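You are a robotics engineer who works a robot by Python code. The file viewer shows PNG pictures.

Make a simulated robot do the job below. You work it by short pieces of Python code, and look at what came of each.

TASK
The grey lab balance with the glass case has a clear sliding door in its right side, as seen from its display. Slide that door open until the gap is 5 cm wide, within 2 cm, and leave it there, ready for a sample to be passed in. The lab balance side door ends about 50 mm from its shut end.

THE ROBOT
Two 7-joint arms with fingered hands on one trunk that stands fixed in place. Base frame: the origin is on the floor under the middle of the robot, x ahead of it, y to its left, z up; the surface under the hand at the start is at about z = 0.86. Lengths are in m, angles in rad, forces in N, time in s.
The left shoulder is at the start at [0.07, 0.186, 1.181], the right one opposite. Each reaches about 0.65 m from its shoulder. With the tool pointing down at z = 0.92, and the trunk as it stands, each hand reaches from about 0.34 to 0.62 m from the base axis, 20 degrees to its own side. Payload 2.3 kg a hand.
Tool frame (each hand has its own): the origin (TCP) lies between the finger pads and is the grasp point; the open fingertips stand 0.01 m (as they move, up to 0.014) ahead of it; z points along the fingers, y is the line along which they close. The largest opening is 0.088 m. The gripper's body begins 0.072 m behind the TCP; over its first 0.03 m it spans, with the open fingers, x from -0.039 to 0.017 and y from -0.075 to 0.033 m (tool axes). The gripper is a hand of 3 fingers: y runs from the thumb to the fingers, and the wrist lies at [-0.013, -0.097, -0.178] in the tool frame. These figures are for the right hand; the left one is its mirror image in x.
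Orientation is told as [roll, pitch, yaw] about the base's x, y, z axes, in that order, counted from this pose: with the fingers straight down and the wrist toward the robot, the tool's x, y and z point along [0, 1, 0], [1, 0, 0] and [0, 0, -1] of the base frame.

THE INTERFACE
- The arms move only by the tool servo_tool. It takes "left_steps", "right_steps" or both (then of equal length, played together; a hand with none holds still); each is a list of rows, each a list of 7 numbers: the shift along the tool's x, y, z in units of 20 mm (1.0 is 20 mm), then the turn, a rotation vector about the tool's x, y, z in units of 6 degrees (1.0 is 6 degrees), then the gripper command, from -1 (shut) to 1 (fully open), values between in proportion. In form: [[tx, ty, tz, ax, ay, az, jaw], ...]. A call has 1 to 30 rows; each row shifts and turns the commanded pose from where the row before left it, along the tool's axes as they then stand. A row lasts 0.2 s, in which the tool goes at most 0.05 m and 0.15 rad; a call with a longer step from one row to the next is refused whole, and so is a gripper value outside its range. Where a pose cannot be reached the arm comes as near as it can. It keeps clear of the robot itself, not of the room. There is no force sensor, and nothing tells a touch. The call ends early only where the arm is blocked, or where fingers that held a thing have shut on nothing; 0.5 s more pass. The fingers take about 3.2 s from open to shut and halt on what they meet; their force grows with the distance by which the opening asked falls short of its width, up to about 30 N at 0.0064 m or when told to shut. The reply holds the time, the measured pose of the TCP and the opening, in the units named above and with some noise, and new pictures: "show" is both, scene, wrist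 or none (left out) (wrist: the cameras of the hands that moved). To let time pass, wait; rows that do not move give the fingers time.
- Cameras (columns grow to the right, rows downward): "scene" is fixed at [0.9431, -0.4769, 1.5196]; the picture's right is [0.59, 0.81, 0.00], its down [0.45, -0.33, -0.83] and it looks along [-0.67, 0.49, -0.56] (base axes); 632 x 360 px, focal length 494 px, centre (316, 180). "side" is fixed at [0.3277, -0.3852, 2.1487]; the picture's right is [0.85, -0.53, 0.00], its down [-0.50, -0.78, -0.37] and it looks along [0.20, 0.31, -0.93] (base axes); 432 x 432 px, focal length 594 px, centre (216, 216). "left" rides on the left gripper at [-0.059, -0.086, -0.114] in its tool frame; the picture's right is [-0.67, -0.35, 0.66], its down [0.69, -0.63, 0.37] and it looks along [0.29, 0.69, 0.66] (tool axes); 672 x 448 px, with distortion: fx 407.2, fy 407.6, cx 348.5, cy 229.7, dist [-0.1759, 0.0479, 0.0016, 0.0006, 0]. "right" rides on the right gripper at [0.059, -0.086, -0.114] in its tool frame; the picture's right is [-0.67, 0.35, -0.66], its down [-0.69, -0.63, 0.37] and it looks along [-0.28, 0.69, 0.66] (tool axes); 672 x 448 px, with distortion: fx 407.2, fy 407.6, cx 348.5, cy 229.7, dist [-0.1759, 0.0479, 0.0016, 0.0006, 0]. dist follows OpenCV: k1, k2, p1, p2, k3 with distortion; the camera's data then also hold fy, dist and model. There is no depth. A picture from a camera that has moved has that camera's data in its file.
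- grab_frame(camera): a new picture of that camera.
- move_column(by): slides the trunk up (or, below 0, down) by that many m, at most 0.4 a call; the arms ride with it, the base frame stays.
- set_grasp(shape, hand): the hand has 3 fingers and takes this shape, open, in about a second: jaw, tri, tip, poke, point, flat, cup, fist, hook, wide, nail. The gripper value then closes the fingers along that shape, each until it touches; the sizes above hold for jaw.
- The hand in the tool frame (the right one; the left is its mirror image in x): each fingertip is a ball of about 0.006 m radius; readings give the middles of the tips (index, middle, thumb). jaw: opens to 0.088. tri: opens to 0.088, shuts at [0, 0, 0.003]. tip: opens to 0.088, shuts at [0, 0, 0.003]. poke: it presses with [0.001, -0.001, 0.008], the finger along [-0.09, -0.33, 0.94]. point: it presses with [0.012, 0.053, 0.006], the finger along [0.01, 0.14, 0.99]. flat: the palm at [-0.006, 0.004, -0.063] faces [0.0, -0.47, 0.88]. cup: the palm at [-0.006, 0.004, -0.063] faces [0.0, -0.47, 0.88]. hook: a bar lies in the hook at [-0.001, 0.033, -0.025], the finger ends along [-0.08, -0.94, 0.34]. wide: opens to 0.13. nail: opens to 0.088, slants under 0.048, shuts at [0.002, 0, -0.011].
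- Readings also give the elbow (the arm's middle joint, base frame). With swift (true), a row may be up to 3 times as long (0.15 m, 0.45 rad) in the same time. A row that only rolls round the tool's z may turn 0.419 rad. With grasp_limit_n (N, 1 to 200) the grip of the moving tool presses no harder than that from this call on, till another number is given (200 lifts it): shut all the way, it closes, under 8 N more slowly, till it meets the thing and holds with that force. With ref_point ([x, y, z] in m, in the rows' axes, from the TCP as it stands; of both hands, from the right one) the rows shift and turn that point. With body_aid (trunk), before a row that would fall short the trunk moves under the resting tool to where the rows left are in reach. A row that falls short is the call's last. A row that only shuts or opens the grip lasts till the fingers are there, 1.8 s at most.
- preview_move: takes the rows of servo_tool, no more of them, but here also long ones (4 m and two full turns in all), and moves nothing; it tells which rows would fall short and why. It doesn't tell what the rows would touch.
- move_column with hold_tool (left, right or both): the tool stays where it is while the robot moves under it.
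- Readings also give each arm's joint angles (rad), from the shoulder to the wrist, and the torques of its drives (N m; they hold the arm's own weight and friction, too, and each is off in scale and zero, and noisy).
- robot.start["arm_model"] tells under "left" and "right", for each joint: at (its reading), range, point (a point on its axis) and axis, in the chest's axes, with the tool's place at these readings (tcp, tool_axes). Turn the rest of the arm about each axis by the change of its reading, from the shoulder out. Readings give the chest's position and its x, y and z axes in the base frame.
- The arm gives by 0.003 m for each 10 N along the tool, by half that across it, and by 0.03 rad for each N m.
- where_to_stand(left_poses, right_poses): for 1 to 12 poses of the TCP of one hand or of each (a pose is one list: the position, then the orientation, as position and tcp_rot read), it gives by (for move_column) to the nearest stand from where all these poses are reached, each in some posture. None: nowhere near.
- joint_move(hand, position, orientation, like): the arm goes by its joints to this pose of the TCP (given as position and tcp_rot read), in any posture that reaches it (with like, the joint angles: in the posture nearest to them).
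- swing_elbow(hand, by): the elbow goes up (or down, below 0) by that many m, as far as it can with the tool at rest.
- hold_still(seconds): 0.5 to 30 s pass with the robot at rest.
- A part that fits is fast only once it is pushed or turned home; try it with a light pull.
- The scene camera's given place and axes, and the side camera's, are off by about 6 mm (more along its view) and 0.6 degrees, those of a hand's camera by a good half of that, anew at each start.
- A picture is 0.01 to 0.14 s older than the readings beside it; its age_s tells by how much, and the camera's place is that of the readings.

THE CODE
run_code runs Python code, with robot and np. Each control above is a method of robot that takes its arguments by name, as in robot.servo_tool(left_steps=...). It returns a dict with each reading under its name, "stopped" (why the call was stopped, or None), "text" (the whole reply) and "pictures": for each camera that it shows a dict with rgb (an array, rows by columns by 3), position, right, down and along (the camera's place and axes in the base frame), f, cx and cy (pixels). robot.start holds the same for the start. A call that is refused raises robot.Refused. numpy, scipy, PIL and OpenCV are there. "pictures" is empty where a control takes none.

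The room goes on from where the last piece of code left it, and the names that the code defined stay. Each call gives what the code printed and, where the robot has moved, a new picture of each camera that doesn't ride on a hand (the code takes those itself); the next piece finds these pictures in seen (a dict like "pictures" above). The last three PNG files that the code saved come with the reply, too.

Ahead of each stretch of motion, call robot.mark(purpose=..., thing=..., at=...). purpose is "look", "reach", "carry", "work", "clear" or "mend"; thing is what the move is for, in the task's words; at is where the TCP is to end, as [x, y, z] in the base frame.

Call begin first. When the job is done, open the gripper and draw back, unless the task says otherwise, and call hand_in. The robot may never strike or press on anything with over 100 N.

Request:
begin()

```text
The code runs in /workdir/runs/start0.
time: 0.0
left_position: [0.4412, 0.113, 1.1931]
left_tcp_rot: [0.0, 0.0, 0.001]
left_width: 0.0876
left_shape: jaw
left_fingertips: [[-0.005, 0.0494, 0.0015], [0.0098, 0.0506, 0.0029], [0.0004, -0.0498, 0.0009]]
left_joint angles: [2.869, 0.216, 0.494, 1.639, -0.733, -0.826, 0.707]
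left_joint torques: [4.39, 0.35, 1.03, -2.48, -0.15, 0.25, 0.01]
left_elbow: [0.152, 0.2259, 1.3918]
right_position: [0.3973, -0.2455, 1.281]
right_tcp_rot: [0.002, 0.0, 0.0]
right_width: 0.0874
right_shape: jaw
right_fingertips: [[0.005, 0.0491, 0.0018], [-0.0087, 0.0497, 0.0026], [-0.0001, -0.0498, 0.0017]]
right_joint angles: [2.801, 0.801, 1.019, 1.407, 1.977, 1.534, -2.655]
right_joint torques: [4.02, -2.17, 2.25, -1.07, -0.1, -0.4, 0.02]
right_elbow: [0.1365, -0.3369, 1.3415]
trunk travel left (down, up): [-0.739, 0.101]
chest position: [0.0053, -0.0023, 1.1824]
chest axes: [[1.0, 0.0, -0.0039], [0.0, 1.0, 0.0013], [0.0039, -0.0013, 1.0]]
at 0 s; pictures: scene, side
```

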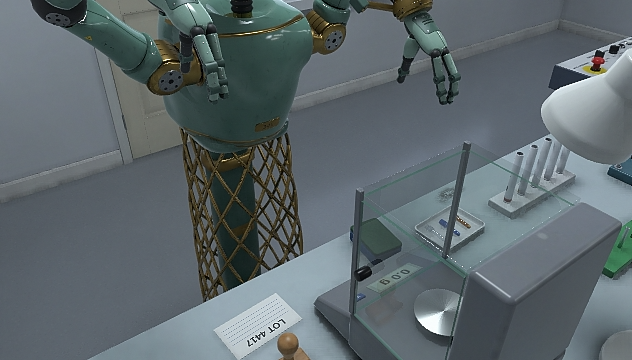

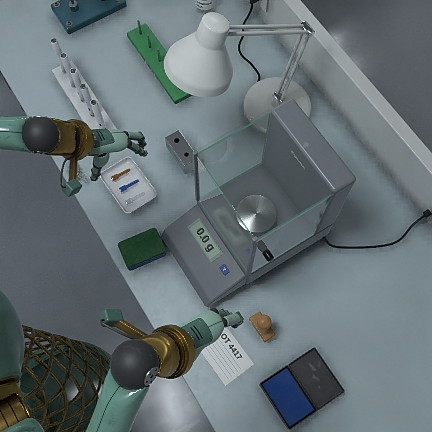

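```python
from PIL import Image
import cv2
print(robot.start.keys())
print(robot.start['arm_model'])
P={}
for c in ['scene','side','left','right']:
    r=robot.grab_frame(camera=c)
    P[c]=r['pictures'][c]
    print(c,{k:v for k,v in P[c].items() if k!='rgb'})
def crop(p,box,s,name):
    im=Image.fromarray(p['rgb'] if isinstance(p,dict) else p).crop(box)
    im.resize((im.width*s,im.height*s),Image.BICUBIC).save(name)
crop(P['scene'],(300,120,632,360),4,'a.png')
crop(P['side'],(150,90,370,350),5,'b.png')
Image.fromarray(np.vstack([P['left']['rgb'],P['right']['rgb']])).save('c.png')
```

```text
dict_keys(['stopped', 'text', 'time', 'left_position', 'left_tcp_rot', 'left_width', 'left_shape', 'left_fingertips', 'left_joint angles', 'left_joint torques', 'left_elbow', 'right_position', 'right_tcp_rot', 'right_width', 'right_shape', 'right_fingertips', 'right_joint angles', 'right_joint torques', 'right_elbow', 'trunk travel left (down, up)', 'chest position', 'chest axes', 'pictures', 'arm_model'])
{'left': {'at': [2.8695, 0.21555, 0.49393, 1.63799, -0.73269, -0.82537, 0.70616], 'range': [[-1.15192, 2.96706], [-0.40143, 2.56563], [-2.56563, 2.56563], [0.03491, 2.51327], [-2.86234, 2.86234], [-2.00713, 2.00713], [-3.00197, 3.00197]], 'point': [[0.0654, 0.1338, -0.0002], [0.0654, 0.1875, -0.0003], [0.0832, 0.2023, 0.0644], [0.1448, 0.2261, 0.2121], [0.21, 0.1981, 0.2201], [0.333, 0.1296, 0.1917], [0.3665, 0.1295, 0.148]], 'axis': [[0.0, -1.0, 0.0013], [-0.9642, 0.0004, 0.265], [-0.2589, -0.2152, -0.9416], [0.4072, 0.8597, -0.3084], [-0.8565, 0.4767, 0.1979], [-0.5149, -0.7619, -0.393], [-0.6079, 0.0012, 0.794]], 'slides': [False, False, False, False, False, False, False], 'tcp': [0.4313, 0.1167, 0.0146], 'tool_axes': [[-0.0005, 1.0, -0.0018], [1.0, 0.0005, 0.0076], [0.0076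, -0.0018, -1.0]]}, 'right': {'at': [2.80143, 0.80076, 1.01945, 1.40639, 1.97693, 1.53362, -2.65499], 'range': [[-1.15192, 2.96706], [-0.40143, 2.56563], [-2.56563, 2.56563], [0.03491, 2.51327], [-2.86234, 2.86234], [-2.00713, 2.00713], [-3.00197, 3.00197]], 'point': [[0.0654, -0.1306, 0.0001], [0.0654, -0.1844, 0.0002], [0.0812, -0.2336, 0.0454], [0.134, -0.3348, 0.1601], [0.1856, -0.3217, 0.2077], [0.2896, -0.2544, 0.2804], [0.323, -0.2545, 0.2367]], 'axis': [[0.0, -1.0, 0.0013], [0.944, -0.0004, -0.3299], [0.2297, -0.717, 0.6581], [-0.6801, 0.3655, 0.6355], [0.7245, 0.4681, 0.506], [-0.3721, 0.8835, -0.2847], [0.6068, -0.0006, -0.7948]], 'slides': [False, False, False, False, False, False, False], 'tcp': [0.3876, -0.2419, 0.1032], 'tool_axes': [[-0.0004, 1.0, -0.001], [1.0, 0.0004, 0.0063], [0.0063, -0.001, -1.0]]}}
scene {'position': array([ 0.9431, -0.4769,  1.5196]), 'right': array([0.5904, 0.8071, 0.    ]), 'down': array([ 0.4504, -0.3295, -0.8298]), 'along': array([-0.6697,  0.4899, -0.5581]), 'f': 494.5, 'cx': 316.0, 'cy': 180.0, 'age_s': 0.062}
side {'position': array([ 0.3277, -0.3852,  2.1487]), 'right': array([ 0.8451, -0.5345,  0.    ]), 'down': array([-0.4962, -0.7844, -0.3721]), 'along': array([ 0.1989,  0.3145, -0.9282]), 'f': 593.5, 'cx': 216.0, 'cy': 216.0, 'age_s': 0.088}
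left {'position': array([0.3554, 0.0538, 1.3069]), 'right': array([-0.3488, -0.6687, -0.6567]), 'down': array([-0.6291,  0.6864, -0.3649]), 'along': array([ 0.6947,  0.2857, -0.6601]), 'f': 407.2, 'cx': 348.5, 'cy': 229.7, 'fy': 407.6, 'dist': array([-0.1759,  0.0479,  0.0016,  0.0006,  0.    ]), 'model': 'radial', 'age_s': 0.033}
right {'position': array([ 0.3115, -0.1868,  1.3955]), 'right': array([ 0.3489, -0.671 ,  0.6542]), 'down': array([-0.6307, -0.6845, -0.3656]), 'along': array([ 0.6932, -0.2851, -0.662 ]), 'f': 407.2, 'cx': 348.5, 'cy': 229.7, 'fy': 407.6, 'dist': array([-0.1759,  0.0479,  0.0016,  0.0006,  0.    ]), 'model': 'radial', 'age_s': 0.039}
at 0 s; pictures: a.png, b.png, c.png
```

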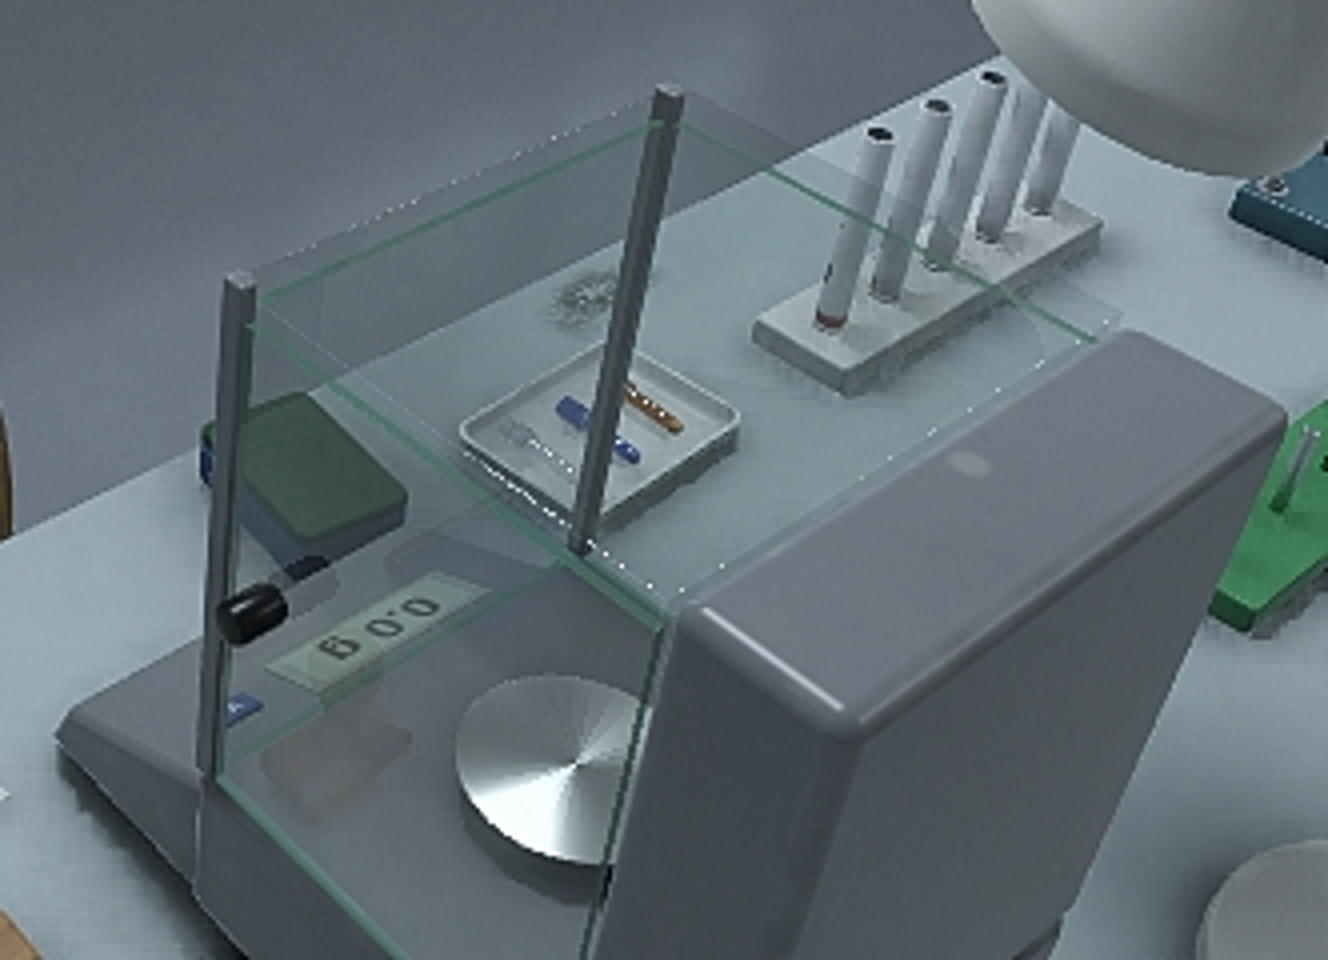

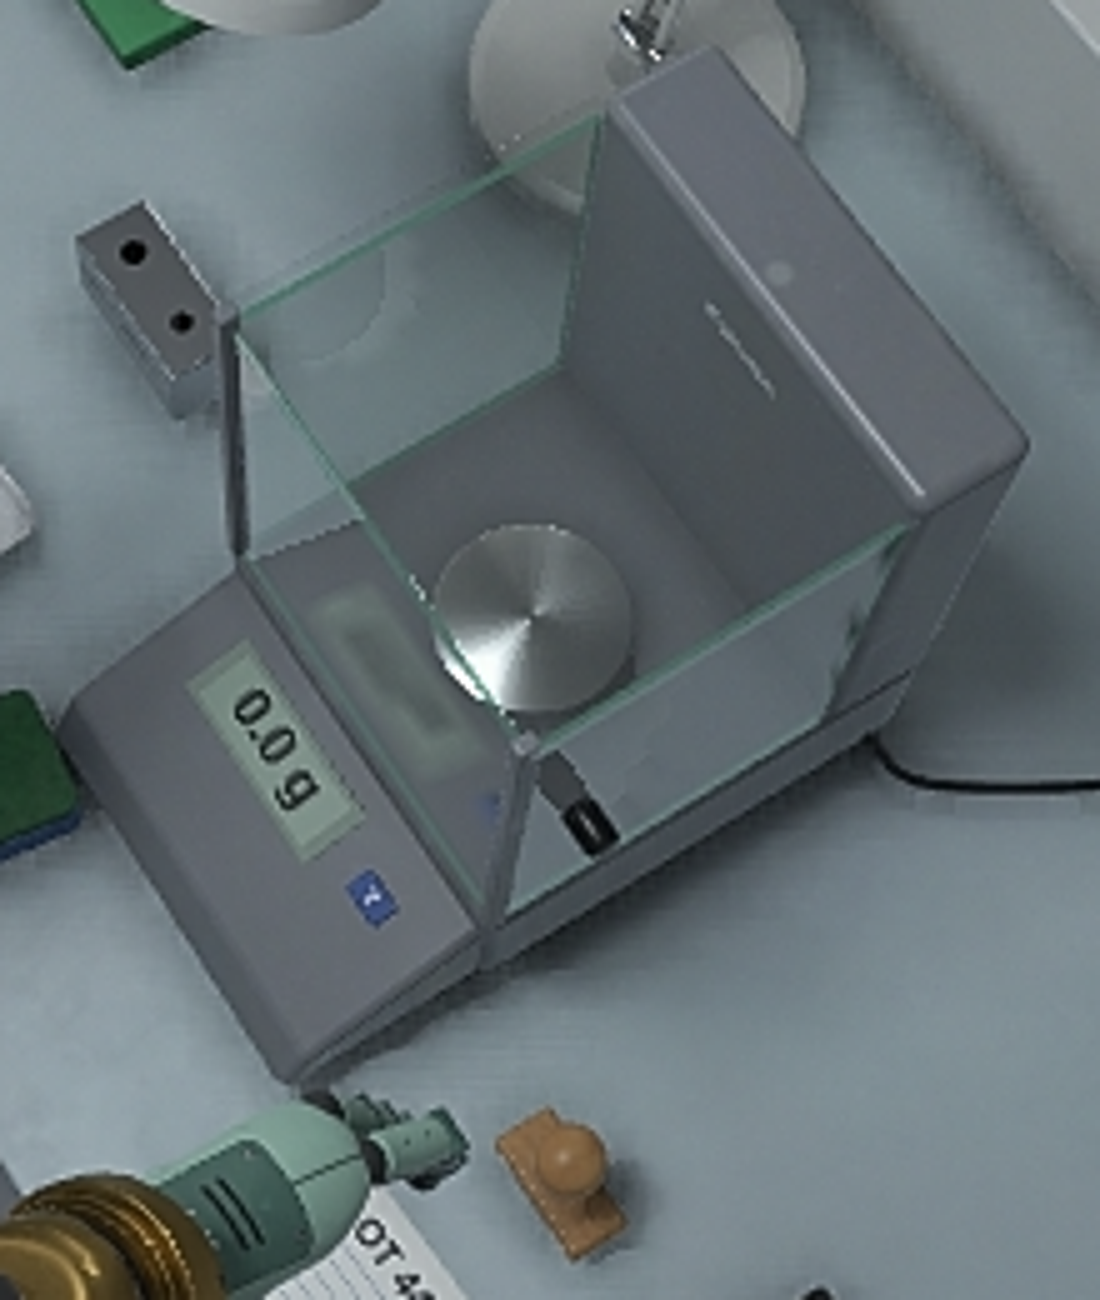

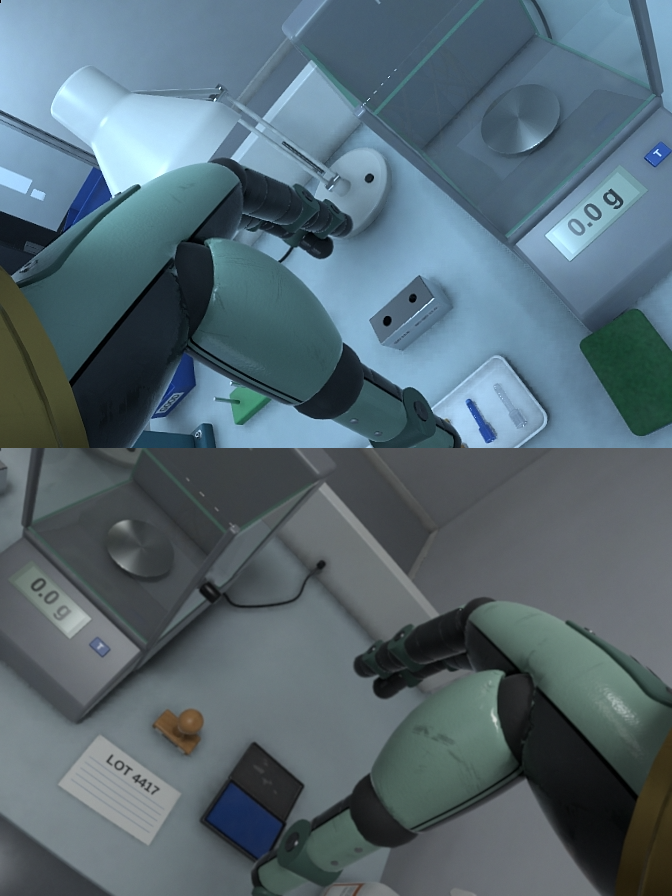

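```python
def avg(c,n=6):
    ps=[robot.grab_frame(camera=c)['pictures'][c] for _ in range(n)]
    p=dict(ps[0]); p['rgb']=np.mean([q['rgb'].astype(float) for q in ps],0).round().astype(np.uint8)
    for k in ['position','right','down','along']: p[k]=np.mean([q[k] for q in ps],0)
    return p
for c in P: P[c]=avg(c)
from PIL import ImageDraw
def gcrop(p,box,s,name,step=10,gamma=1.0,pts=None):
    a=(255*(p['rgb']/255.)**gamma).astype(np.uint8)
    im=Image.fromarray(a).crop(box)
    im=im.resize((im.width*s,im.height*s),Image.BICUBIC)
    d=ImageDraw.Draw(im)
    for u in range((box[0]//step+1)*step,box[2],step):
        x=(u-box[0])*s; d.line([(x,0),(x,8)],fill='yellow'); d.text((x+2,8),str(u),fill='yellow')
    for v in range((box[1]//step+1)*step,box[3],step):
        y=(v-box[1])*s; d.line([(0,y),(8,y)],fill='yellow'); d.text((10,y-5),str(v),fill='yellow')
    if pts is not None:
        for u,v in pts:
            x=(u-box[0])*s;y=(v-box[1])*s
            d.ellipse([x-2,y-2,x+2,y+2],outline='red')
    im.save(name)
gcrop(P['scene'],(330,175,420,335),7,'a.png',gamma=.7)
gcrop(P['side'],(230,180,350,300),9,'b.png',gamma=.7)
gcrop(P['right'],(110,0,350,240),5,'c.png',gamma=.7)
```

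```text
at 0 s; pictures: a.png, b.png, c.png
```

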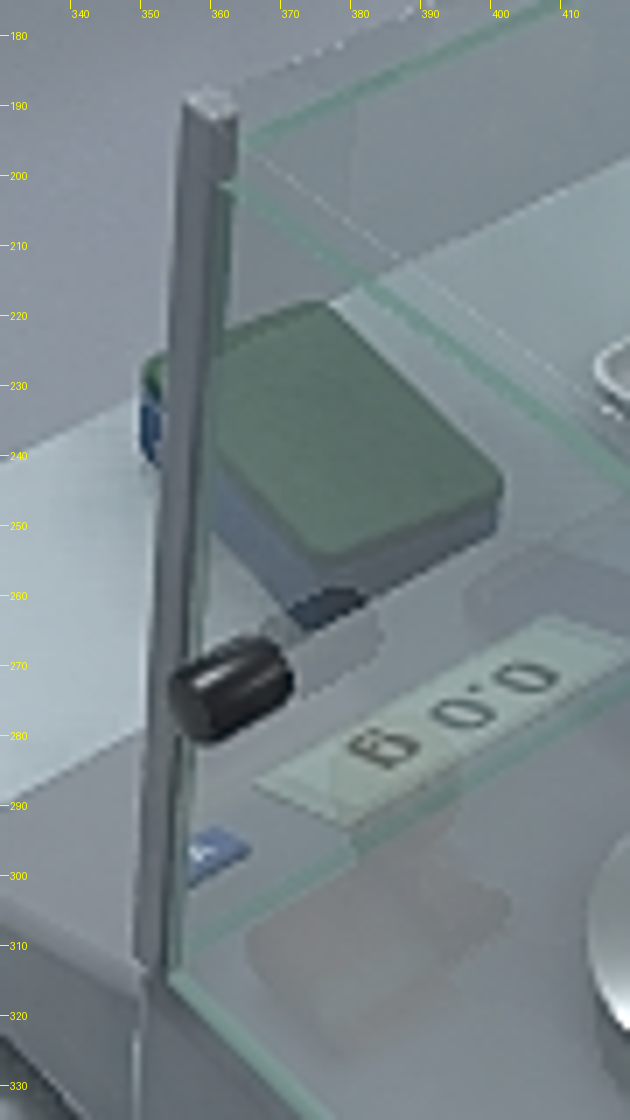

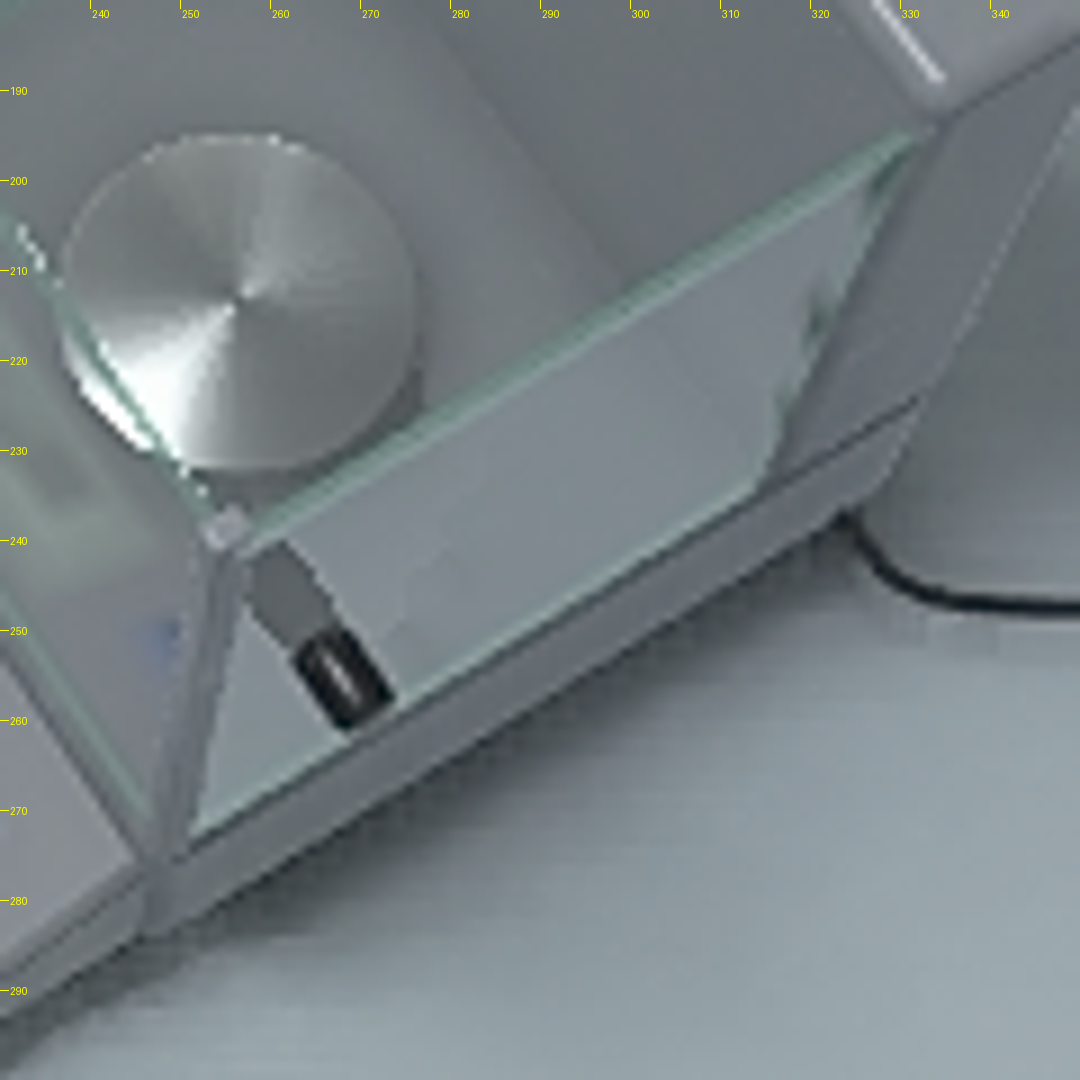

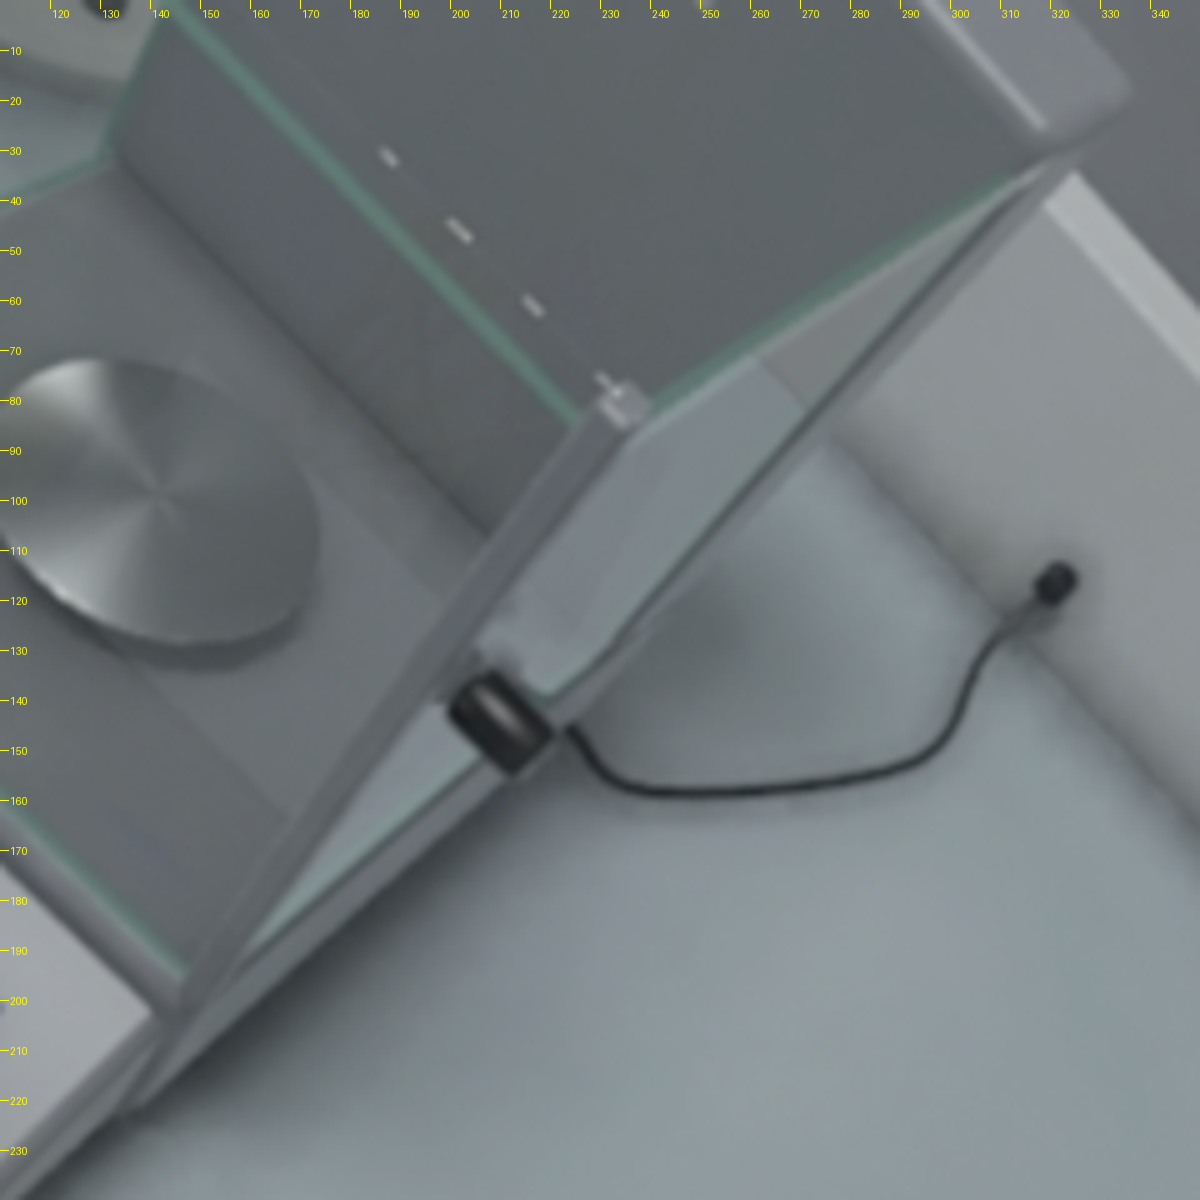

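```python
from scipy.spatial.transform import Rotation as Rot
from scipy.optimize import least_squares
np.set_printoptions(precision=4,suppress=True,linewidth=150)
def KD(p):
    K=np.array([[p['f'],0,p['cx']],[0,p.get('fy',p['f']),p['cy']],[0,0,1.]])
    return K,np.array(p.get('dist',np.zeros(5)),float)
def ray(p,uv):
    K,D=KD(p)
    n=cv2.undistortPointsIter(np.array([[uv]],float),K,D,None,None,(3,100,1e-9))[0,0]
    d=n[0]*p['right']+n[1]*p['down']+p['along']
    return np.array(p['position']),d/np.linalg.norm(d)
def proj(p,X):
    X=np.atleast_2d(X)
    K,D=KD(p)
    R=np.array([p['right'],p['down'],p['along']])
    c=(X-p['position'])@R.T
    return cv2.projectPoints(c,np.zeros(3),np.zeros(3),K,D)[0][:,0]
def tri(obs,PP=None):
    PP=PP or P
    A=np.zeros((3,3));b=np.zeros(3)
    for c,uv in obs.items():
        o,d=ray(PP[c],uv);M=np.eye(3)-np.outer(d,d);A+=M;b+=M@o
    X=np.linalg.solve(A,b)
    return X,{c:(proj(PP[c],X)[0]-uv).round(1) for c,uv in obs.items()}
def onz(p,uv,z):
    o,d=ray(p,uv);return o+d*(z-o[2])/d[2]
F={
'knob':{'scene':(363,273.5),'side':(268.1,255.4),'right':(210,144.4)},
'postR':{'scene':(360,189.5),'side':(255.1,238.5),'right':(234.8,80.8)},
'postL':{'scene':(467.2,142.8),'side':(195.4,152.6)},
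'pan':{'scene':(444.2,311.2),'side':(256.6,213.3),'right':(142,99),'left':(521,118.5)},
'doorFB':{'scene':(354.3,314.7),'side':(251,272.6),'right':(159.5,191)},
'doorFT':{'scene':(361.5,201.3),'side':(256.6,241.3),'right':(235.5,88)},
'doorBT':{'scene':(464,278),'side':(331,195.3),'right':(314,35.5)},
'doorBB':{'side':(315,233),'right':(219.5,139.5)},
'T':{'scene':(359,296.7),'side':(224.4,269.6),'right':(99.5,199.5),'left':(657,154)},
'stamp':{'scene':(288,343),'side':(264.4,321.2),'right':(191,272)},
'towerBR':{'scene':(514,303),'side':(355.6,178.6),'right':(336.5,18.5)},
}
for k,o in F.items(): print(k,*tri(o))
```

```text
knob [ 0.6021 -0.1452  1.0588] {'scene': array([ 3.7, -2.3]), 'side': array([1.8, 2.8]), 'right': array([-2. ,  0.4])}
postR [ 0.5717 -0.1321  1.1704] {'scene': array([ 3.6, -2.3]), 'side': array([1.5, 2.9]), 'right': array([-2.4,  0.3])}
postL [0.5708 0.0717 1.1665] {'scene': array([ 3. , -1.1]), 'side': array([-0.2,  2.4])}
pan [ 0.6579 -0.0313  0.9591] {'scene': array([ 2.8, -1.2]), 'side': array([1. , 3.3]), 'right': array([-4.1,  1.3]), 'left': array([-4.1, -2.7])}
doorFB [ 0.5805 -0.1353  0.9547] {'scene': array([ 3.7, -3.2]), 'side': array([3.4, 2.3]), 'right': array([-3.7,  2. ])}
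doorFT [ 0.577  -0.1345  1.158 ] {'scene': array([ 2.9, -3.4]), 'side': array([2.8, 2.1]), 'right': array([-4.4,  1.9])}
doorBT [ 0.7393 -0.1341  1.1568] {'scene': array([ 4.5, -4.1]), 'side': array([2.2, 3.1]), 'right': array([-2.9,  0.4])}
doorBB [ 0.7541 -0.1255  0.914 ] {'side': array([1.2, 2.9]), 'right': array([-2.1, -4.1])}
T [ 0.5379 -0.0903  0.9218] {'scene': array([ 2.3, -0.8]), 'side': array([0.9, 2.8]), 'right': array([-3.5,  0. ]), 'left': array([-2. , -2.3])}
stamp [ 0.548  -0.2304  0.9264] {'scene': array([ 4.3, -2.2]), 'side': array([1.6, 3.2]), 'right': array([-0.9,  0.2])}
towerBR [ 0.7937 -0.1327  1.1663] {'scene': array([ 3.2, -3.6]), 'side': array([2.1, 2.5]), 'right': array([-2.7, -0.3])}
at 0 s; pictures: none, as the robot has not moved
```

```python
def Rtool(rpy):
    R0=np.array([[0,1,0],[1,0,0],[0,0,-1.]]).T
    return Rot.from_euler('xyz',rpy).as_matrix()@R0
S=robot.start
tips={h:np.array(S[h+'_position'])+np.array(S[h+'_fingertips'])@Rtool(S[h+'_tcp_rot']).T for h in ['left','right']}
allt=np.vstack([tips['left'],tips['right']])
gcrop(P['scene'],(170,30,490,360),4,'a.png',step=20,gamma=.7,pts=proj(P['scene'],allt))
gcrop(P['side'],(80,110,360,432),4,'b.png',step=20,gamma=.7,pts=proj(P['side'],allt))
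gcrop(P['right'],(0,0,440,448),3,'c.png',step=20,gamma=.7,pts=proj(P['right'],tips['right']))
```

```text
at 0 s; pictures: a.png, b.png, c.png
```

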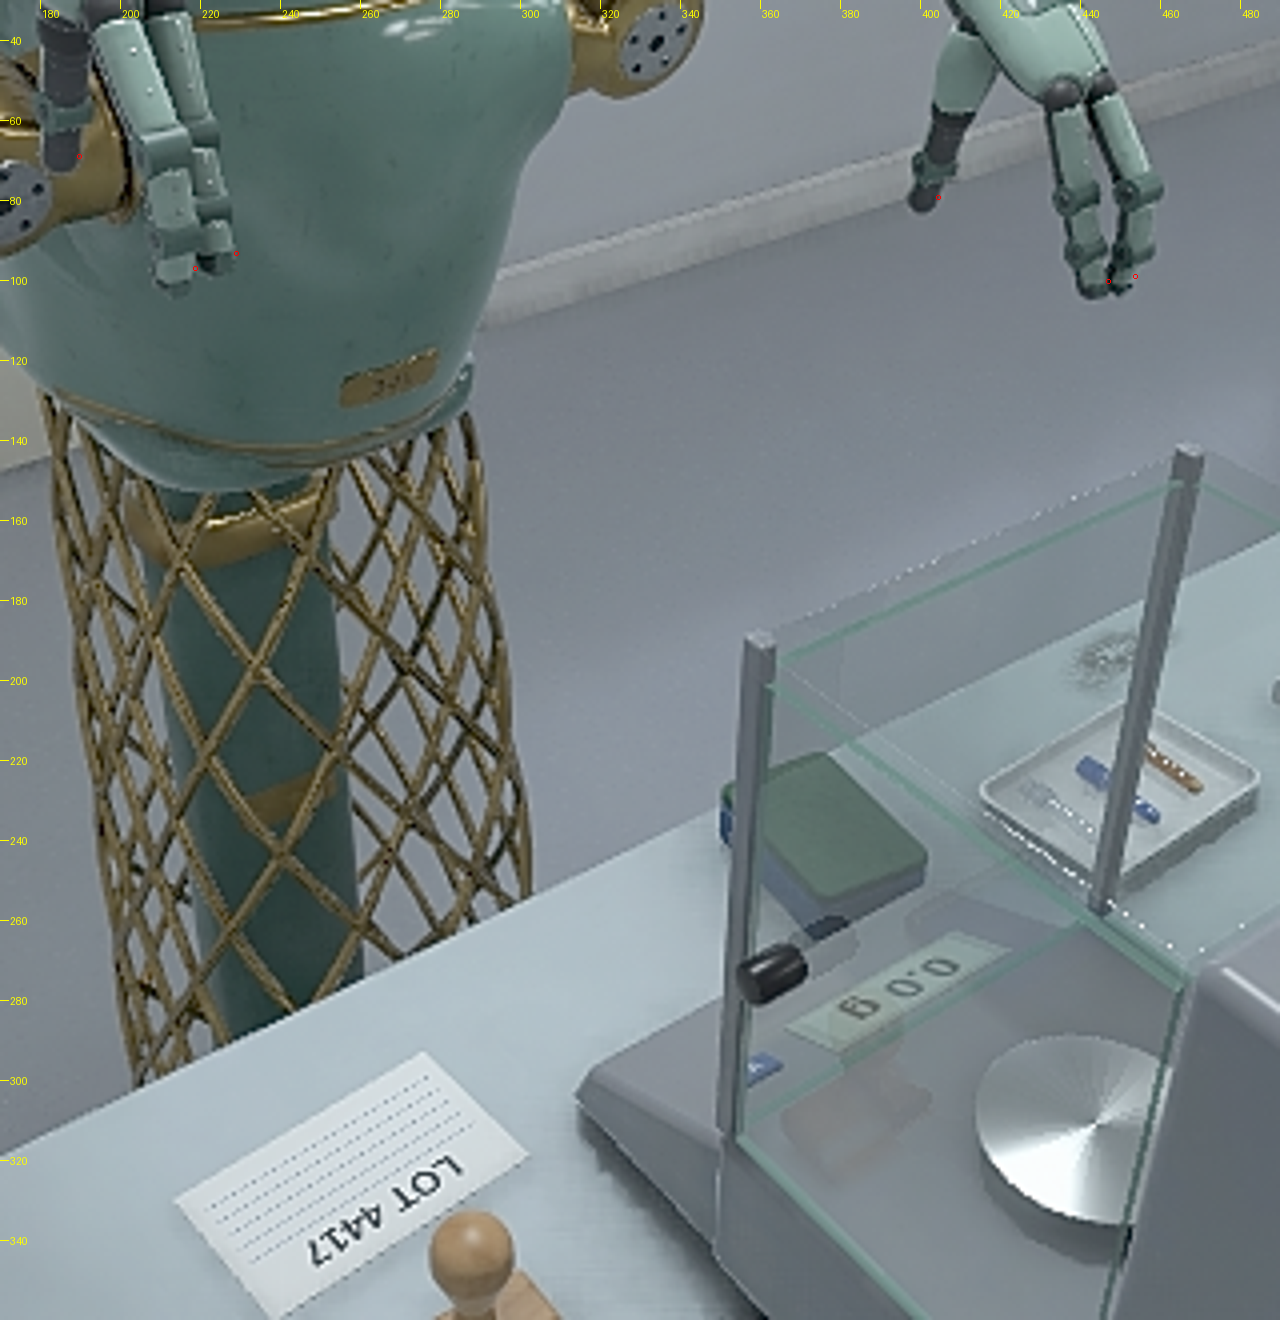

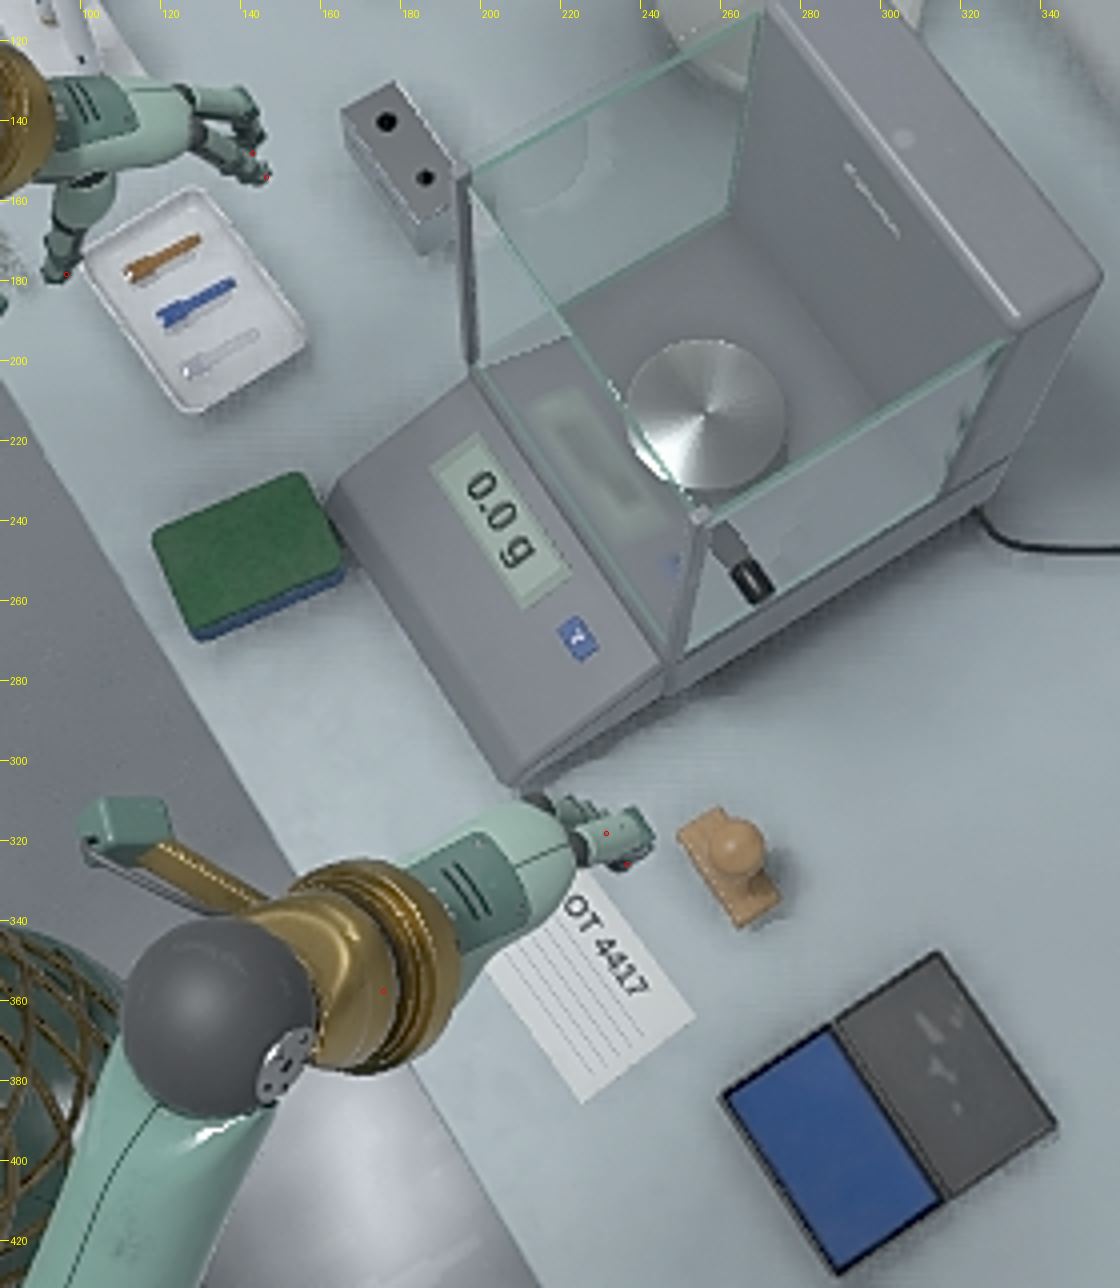

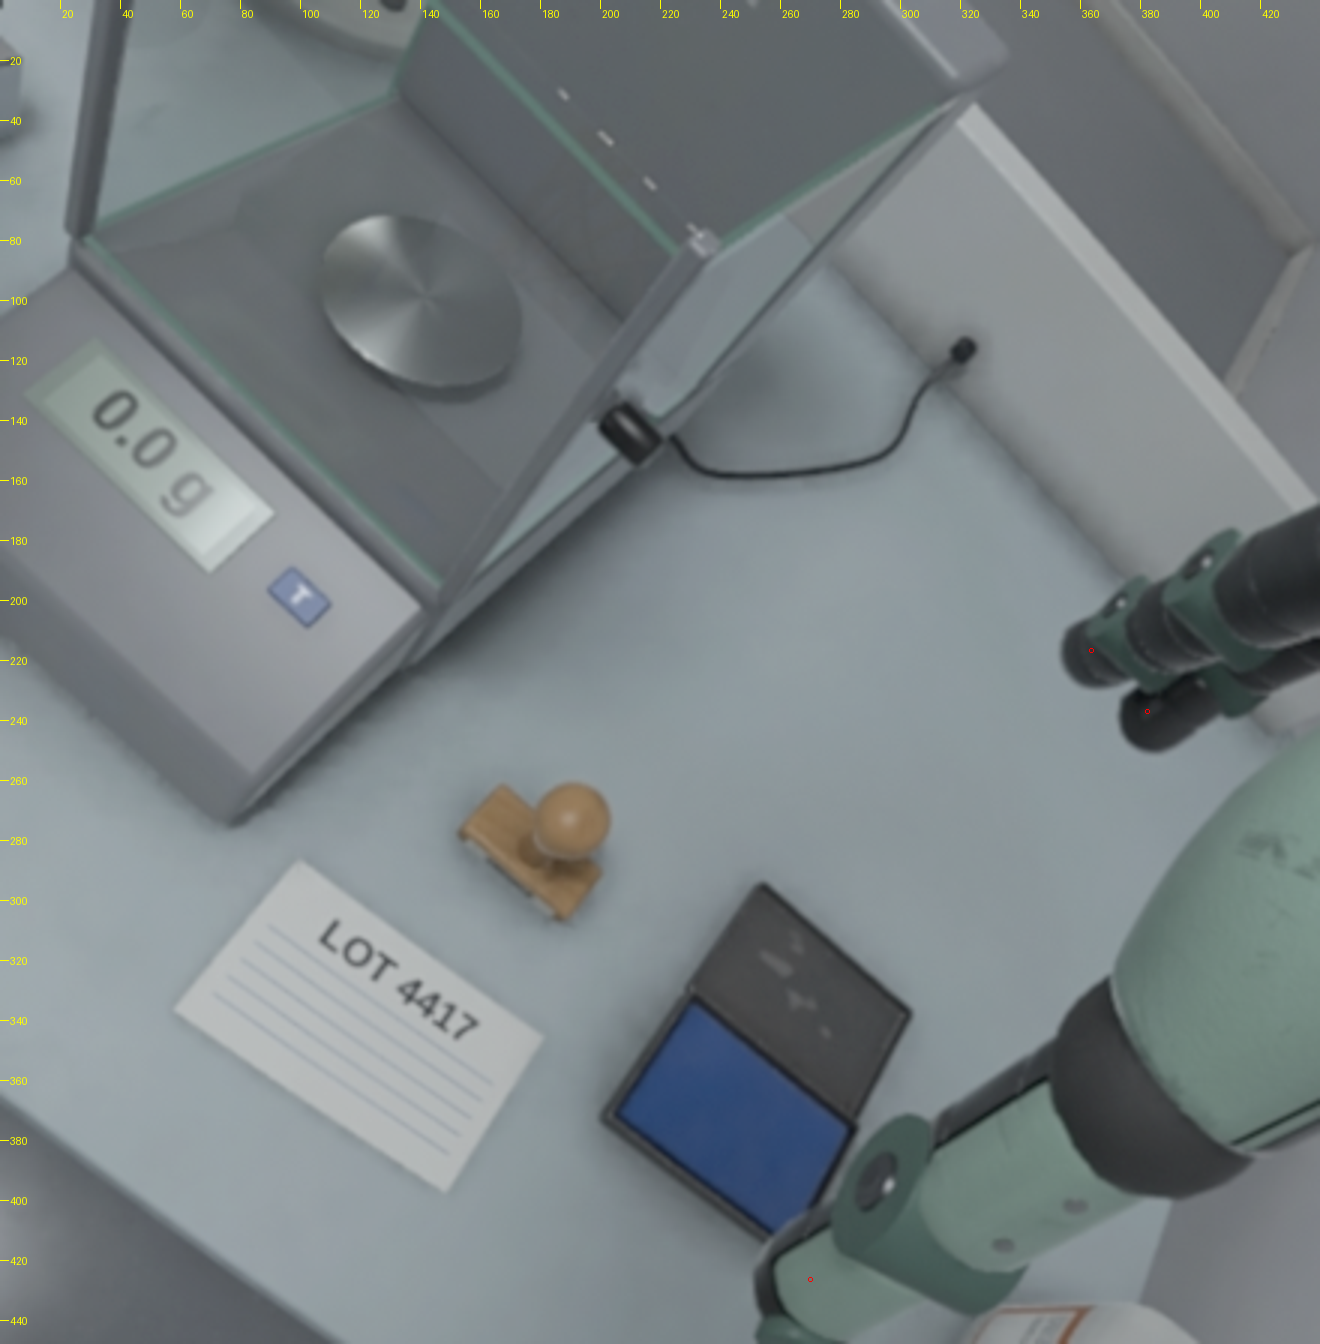

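```python
sc=lambda x,y:(170+x/4,30+y/4); sd=lambda x,y:(80+x/4,110+y/4); rt=lambda x,y:(x/3,y/3)
F2={k:dict(F[k]) for k in ['knob','postR','postL','pan','T','doorFT','doorBT','towerBR']}
F2['stamp']={'scene':sc(472,1254),'side':sd(737,848),'right':rt(572,821)}
F2['c1']={'scene':sc(424,1051),'right':rt(299,858)}
F2['c2']={'scene':sc(529,1155),'right':rt(299,858)}
F2['c1']['right']=rt(174,1009)
F2['c3']={'scene':sc(174,1200),'side':sd(583,1104),'right':rt(446,1193)}
F2['c4']={'side':sd(696,1016),'right':rt(545,1038)}
F2['p1']={'side':sd(937,951),'right':rt(762,882)}
F2['p2']={'side':sd(1058,1124),'right':rt(913,1013)}
F2['d1']={'side':sd(571,573),'right':rt(274,513),'scene':sc(832,1052)}
F2['d2']={'side':sd(524,609),'right':rt(211,573),'scene':sc(784,1028)}
F2['d3']={'side':sd(477,433),'right':rt(96,340),'scene':sc(1010,953)}
F2['d4']={'side':sd(429,469),'right':rt(24,392),'scene':sc(957,932)}
F2['h1']={'side':sd(387,122),'left':(387.5,320.5)}
F2['h2']={'side':sd(426,178),'left':(413.5,298.5)}
known=[('scene',tips['right'][2],sc(61,156)),('scene',tips['right'][0],sc(217,257)),('scene',tips['right'][1],sc(176,273)),
('scene',tips['left'][2],sc(922,198)),('scene',tips['left'][0],sc(1092,283)),('scene',tips['left'][1],sc(1119,278)),
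('side',tips['left'][2],sd(58,272)),('side',tips['left'][0],sd(259,174)),
('right',tips['right'][0],rt(1095,654)),('right',tips['right'][1],rt(1153,718))]
cams=['scene','side','left','right']
def adj(p,d):
    q=dict(p);R=Rot.from_rotvec(d[3:]).as_matrix()
    q['position']=p['position']+d[:3]
    for k in ['right','down','along']:q[k]=R@p[k]
    return q
names=list(F2);X0=np.array([tri(F2[k])[0] for k in names])
def res(v):
    D=v[:24].reshape(4,6);X=v[24:].reshape(-1,3)
    Q={c:adj(P[c],D[i]) for i,c in enumerate(cams)}
    r=[]
    for i,c in enumerate(cams):
        s=1 if i<2 else .6
        r+=list(D[i,:3]/(.005*s))+list(D[i,3:]/(.008*s))
    for k,x in zip(names,X):
        for c,uv in F2[k].items(): r+=list((proj(Q[c],x)[0]-uv)/(1.5 if k[:4] in('door','towe') else .6))
    for c,x,uv in known: r+=list((proj(Q[c],x)[0]-uv)/1.0)
    zs=np.array([X[names.index(k)][2] for k in ['c1','c2','c3','c4']]); r+=list((zs-zs.mean())/.001)
    r.append((X[names.index('postR')][2]-X[names.index('postL')][2])/.0007)
    return np.array(r)
sol=least_squares(res,np.r_[np.zeros(24),X0.ravel()],loss='soft_l1',x_scale=.005)
D=sol.x[:24].reshape(4,6);X=dict(zip(names,sol.x[24:].reshape(-1,3)))
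Q={c:adj(P[c],D[i]) for i,c in enumerate(cams)}
print(D)
for k in names: print(k,X[k],{c:(proj(Q[c],X[k])[0]-uv).round(1) for c,uv in F2[k].items()})
d=X['postL']-X['postR'];print('yaw posts',np.degrees(np.arctan2(-d[0],d[1])))
a=onz(Q['side'],(256.6,241.3),1.158);b=onz(Q['side'],(331,195.3),1.158);print(a,b,np.degrees(np.arctan2(*(b-a)[[1,0]])))
a=onz(Q['side'],(230+190/9,180+848/9),.945);b=onz(Q['side'],(230+920/9,180+400/9),.945);print(a,b,np.degrees(np.arctan2(*(b-a)[[1,0]])))
for c,pp in [('side',[(230+292/9,180+655/9),(230+345/9,180+625/9),(230+396/9,180+700/9),(230+346/9,180+733/9)]),('right',[(110+446/5,712/5),(110+493/5,668/5),(110+556/5,733/5),(110+513/5,777/5)])]:
    print(c,np.array([onz(Q[c],uv,X['knob'][2]) for uv in pp]))
```

```text
[[ 0.0017  0.0039  0.0021  0.0002 -0.0027 -0.0023]
 [-0.0002 -0.0022  0.0052 -0.0034  0.0009 -0.0063]
 [ 0.0021  0.0007  0.0035 -0.0012 -0.0064  0.0003]
 [ 0.0015 -0.0001 -0.0005  0.0026  0.004   0.0022]]
knob [ 0.6043 -0.145   1.0574] {'scene': array([ 0.2, -0.1]), 'side': array([-0. , -0.1]), 'right': array([0. , 0.2])}
postR [ 0.5741 -0.132   1.1693] {'scene': array([0.1, 0. ]), 'side': array([-0.1,  0.1]), 'right': array([-0. ,  0.1])}
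postL [0.5757 0.0686 1.1692] {'scene': array([ 0.1, -0.2]), 'side': array([0.1, 0.1])}
pan [ 0.661  -0.0317  0.9599] {'scene': array([-0.2,  0.2]), 'side': array([-0.3,  0.4]), 'right': array([-0.3,  0.3]), 'left': array([-1.3, -0.3])}
T [ 0.5408 -0.0905  0.9227] {'scene': array([-0.7,  0.2]), 'side': array([-0.1, -0.2]), 'right': array([ 0.3, -1.4]), 'left': array([0.3, 0.3])}
doorFT [ 0.5809 -0.1347  1.1577] {'scene': array([-0. , -0.8]), 'side': array([ 2.1, -1.2]), 'right': array([-0.4,  0.7])}
doorBT [ 0.7423 -0.1346  1.1559] {'scene': array([ 0.5, -0.5]), 'side': array([0.3, 0.3]), 'right': array([-0.1,  0.6])}
towerBR [ 0.797  -0.133   1.1655] {'scene': array([-0.5,  0.3]), 'side': array([ 0. , -0.5]), 'right': array([-0. , -0.5])}
stamp [ 0.5484 -0.2308  0.9219] {'scene': array([0.1, 0. ]), 'side': array([-0.3,  0.1]), 'right': array([ 0.1, -0. ])}
c1 [ 0.407  -0.1648  0.8636] {'scene': array([-0.1,  0.1]), 'right': array([-0.1, -0.1])}
c2 [ 0.4823 -0.1598  0.8635] {'scene': array([ 0.2, -0.1]), 'right': array([0.1, 0.2])}
c3 [ 0.415  -0.2911  0.8634] {'scene': array([-0.1, -0.1]), 'side': array([-0.1, -0.1]), 'right': array([ 0. , -0.1])}
c4 [ 0.4905 -0.2865  0.8636] {'side': array([0.2, 0.2]), 'right': array([-0.2, -0.1])}
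p1 [ 0.6181 -0.3273  0.8672] {'side': array([ 0. , -0.2]), 'right': array([0. , 0.1])}
p2 [ 0.6179 -0.434   0.868 ] {'side': array([-0. ,  0.1]), 'right': array([-0., -0.])}
d1 [ 0.5566 -0.0604  0.9268] {'side': array([0.1, 0.6]), 'right': array([0. , 0.2]), 'scene': array([ 1.2, -0.3])}
d2 [ 0.526  -0.0605  0.9141] {'side': array([0.1, 0.6]), 'right': array([-0.1, -0.2]), 'scene': array([ 0.1, -0. ])}
d3 [0.5578 0.0377 0.9252] {'side': array([0.1, 0.1]), 'right': array([-0.1, -0.2]), 'scene': array([-0.2,  0.1])}
d4 [0.527  0.0388 0.9134] {'side': array([ 0.3, -0.4]), 'right': array([-0.1,  0.1]), 'scene': array([-0.2, -0. ])}
h1 [0.6222 0.2434 0.9053] {'side': array([-0.1, -0.3]), 'left': array([ 0.1, -0.1])}
h2 [0.6227 0.1998 0.9028] {'side': array([-0. , -0.1]), 'left': array([ 0.1, -0. ])}
yaw posts -0.45229253272089404
[ 0.5765 -0.1347  1.158 ] [ 0.7412 -0.1344  1.158 ] 0.10352833858388498
[ 0.5787 -0.1353  0.945 ] [ 0.7903 -0.1374  0.945 ] -0.5796086577591623
side [[ 0.5979 -0.1348  1.0574]
 [ 0.6114 -0.1354  1.0574]
 [ 0.611  -0.1552  1.0574]
 [ 0.5978 -0.1556  1.0574]]
right [[ 0.5961 -0.1361  1.0574]
 [ 0.6138 -0.1351  1.0574]
 [ 0.6134 -0.1541  1.0574]
 [ 0.5963 -0.1551  1.0574]]
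at 0 s; pictures: none, as the robot has not moved
```

```python
K=np.array([0.6045,-0.145,1.0574])
yaw=np.radians(-0.4); ex=np.array([np.cos(yaw),np.sin(yaw),0]); ey=np.array([-np.sin(yaw),np.cos(yaw),0]); ez=np.array([0,0,1.])
def Rg(pitch,th):
    p,t=np.radians([pitch,th])
    y=np.cos(p)*ex+np.sin(p)*ez; z0=np.sin(p)*ex-np.cos(p)*ez
    z=np.cos(t)*z0+np.sin(t)*ey
    return np.array([np.cross(y,z),y,z]).T
def rows_from(p0,R0,poses):
    rows=[];p,R=p0,R0
    for q,Rq,g in poses:
        rows.append([float(v) for v in np.r_[R.T@(q-p)/.02,np.degrees(Rot.from_matrix(R.T@Rq).as_rotvec())/6,g]])
        p,R=q,Rq
    return rows
def line(p0,R0,g0,p1,R1,g1,n,ease=True):
    rv=Rot.from_matrix(R0.T@R1).as_rotvec();out=[]
    for i in range(1,n+1):
        s=i/n
        if ease: s=.35*s+.65*(3*s*s-2*s**3)
        out.append((p0+s*(p1-p0),R0@Rot.from_rotvec(rv*s).as_matrix(),g0+s*(g1-g0)))
    return out
gv=lambda w:2*w/.088-1
p0=np.array(S['right_position']);R0=Rtool(S['right_tcp_rot'])
for pitch,th in [(45,35),(55,35),(65,35),(55,45),(70,40),(55,28)]:
    R=Rg(pitch,th);G=K-0.004*ey
    pre=G-.05*R[:,2]
    poses=line(p0,R0,1,pre,R,0,14)+line(pre,R,0,G,R,0,3)+line(G,R,0,G+.065*ex,R,0,6,False)
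    r=robot.preview_move(right_steps=rows_from(p0,R0,poses))
    w=G+.05*ex+R@np.array([-.013,-.097,-.178])
    print(pitch,th,np.linalg.norm(w-[.07,-.186,1.181]),r['text'])
print(r)
```

```text
45 35 0.4343168278097075 right hand would fall short: row 23 (row 23: the arm is stretched; short by 0.005 m and 0.0 rad; the last pose is in reach with the trunk moved by -0.05 m; with body_aid the robot looks for a place from which the rows are in reach)
right fingertips at the last pose, as now bent (base frame): [[0.702, -0.143, 1.093], [0.709, -0.154, 1.088], [0.634, -0.147, 1.022]]
55 35 0.43921065332890324 right hand would fall short: row 23 (row 23: the arm is stretched; short by 0.01 m and 0.0 rad; the last pose is in reach with the trunk moved by -0.05 m; with body_aid the robot looks for a place from which the rows are in reach)
right fingertips at the last pose, as now bent (base frame): [[0.695, -0.143, 1.098], [0.703, -0.154, 1.094], [0.64, -0.147, 1.016]]
65 35 0.4507535133413861 right hand would fall short: row 22, 23 (row 22: the arm is stretched; short by 0.011 m and 0.0 rad; the last pose is in reach with the trunk moved by -0.1 m; with body_aid the robot looks for a place from which the rows are in reach)
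right fingertips at the last pose, as now bent (base frame): [[0.688, -0.143, 1.103], [0.696, -0.154, 1.1], [0.648, -0.148, 1.012]]
55 45 0.46358630613148655 right hand would fall short: row 20, 21, 22, 23 (row 20: the arm is stretched; short by 0.004 m and 0.0 rad; no clear posture reaches the last pose from here; with body_aid the robot looks for a place from which the rows are in reach)
right fingertips at the last pose, as now bent (base frame): [[0.695, -0.143, 1.099], [0.704, -0.152, 1.093], [0.64, -0.147, 1.016]]
70 40 0.47092299735736354 right hand would fall short: row 20, 21, 22, 23 (row 20: the arm is stretched; short by 0.012 m and 0.0 rad; no clear posture reaches the last pose from here; with body_aid the robot looks for a place from which the rows are in reach)
right fingertips at the last pose, as now bent (base frame): [[0.683, -0.143, 1.104], [0.693, -0.153, 1.102], [0.652, -0.147, 1.01]]
55 28 0.42471431301370854 every row is in reach
right fingertips at the last pose, as now bent (base frame): [[0.696, -0.143, 1.098], [0.702, -0.155, 1.094], [0.64, -0.148, 1.016]]
{'stopped': None, 'text': 'every row is in reach\nright fingertips at the last pose, as now bent (base frame): [[0.696, -0.143, 1.098], [0.702, -0.155, 1.094], [0.64, -0.148, 1.016]]', 'every row is in reach': '', 'right fingertips at the last pose, as now bent (base frame)': [[0.696, -0.143, 1.098], [0.702, -0.155, 1.094], [0.64, -0.148, 1.016]], 'pictures': {}}
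at 0 s; pictures: scene, side
```

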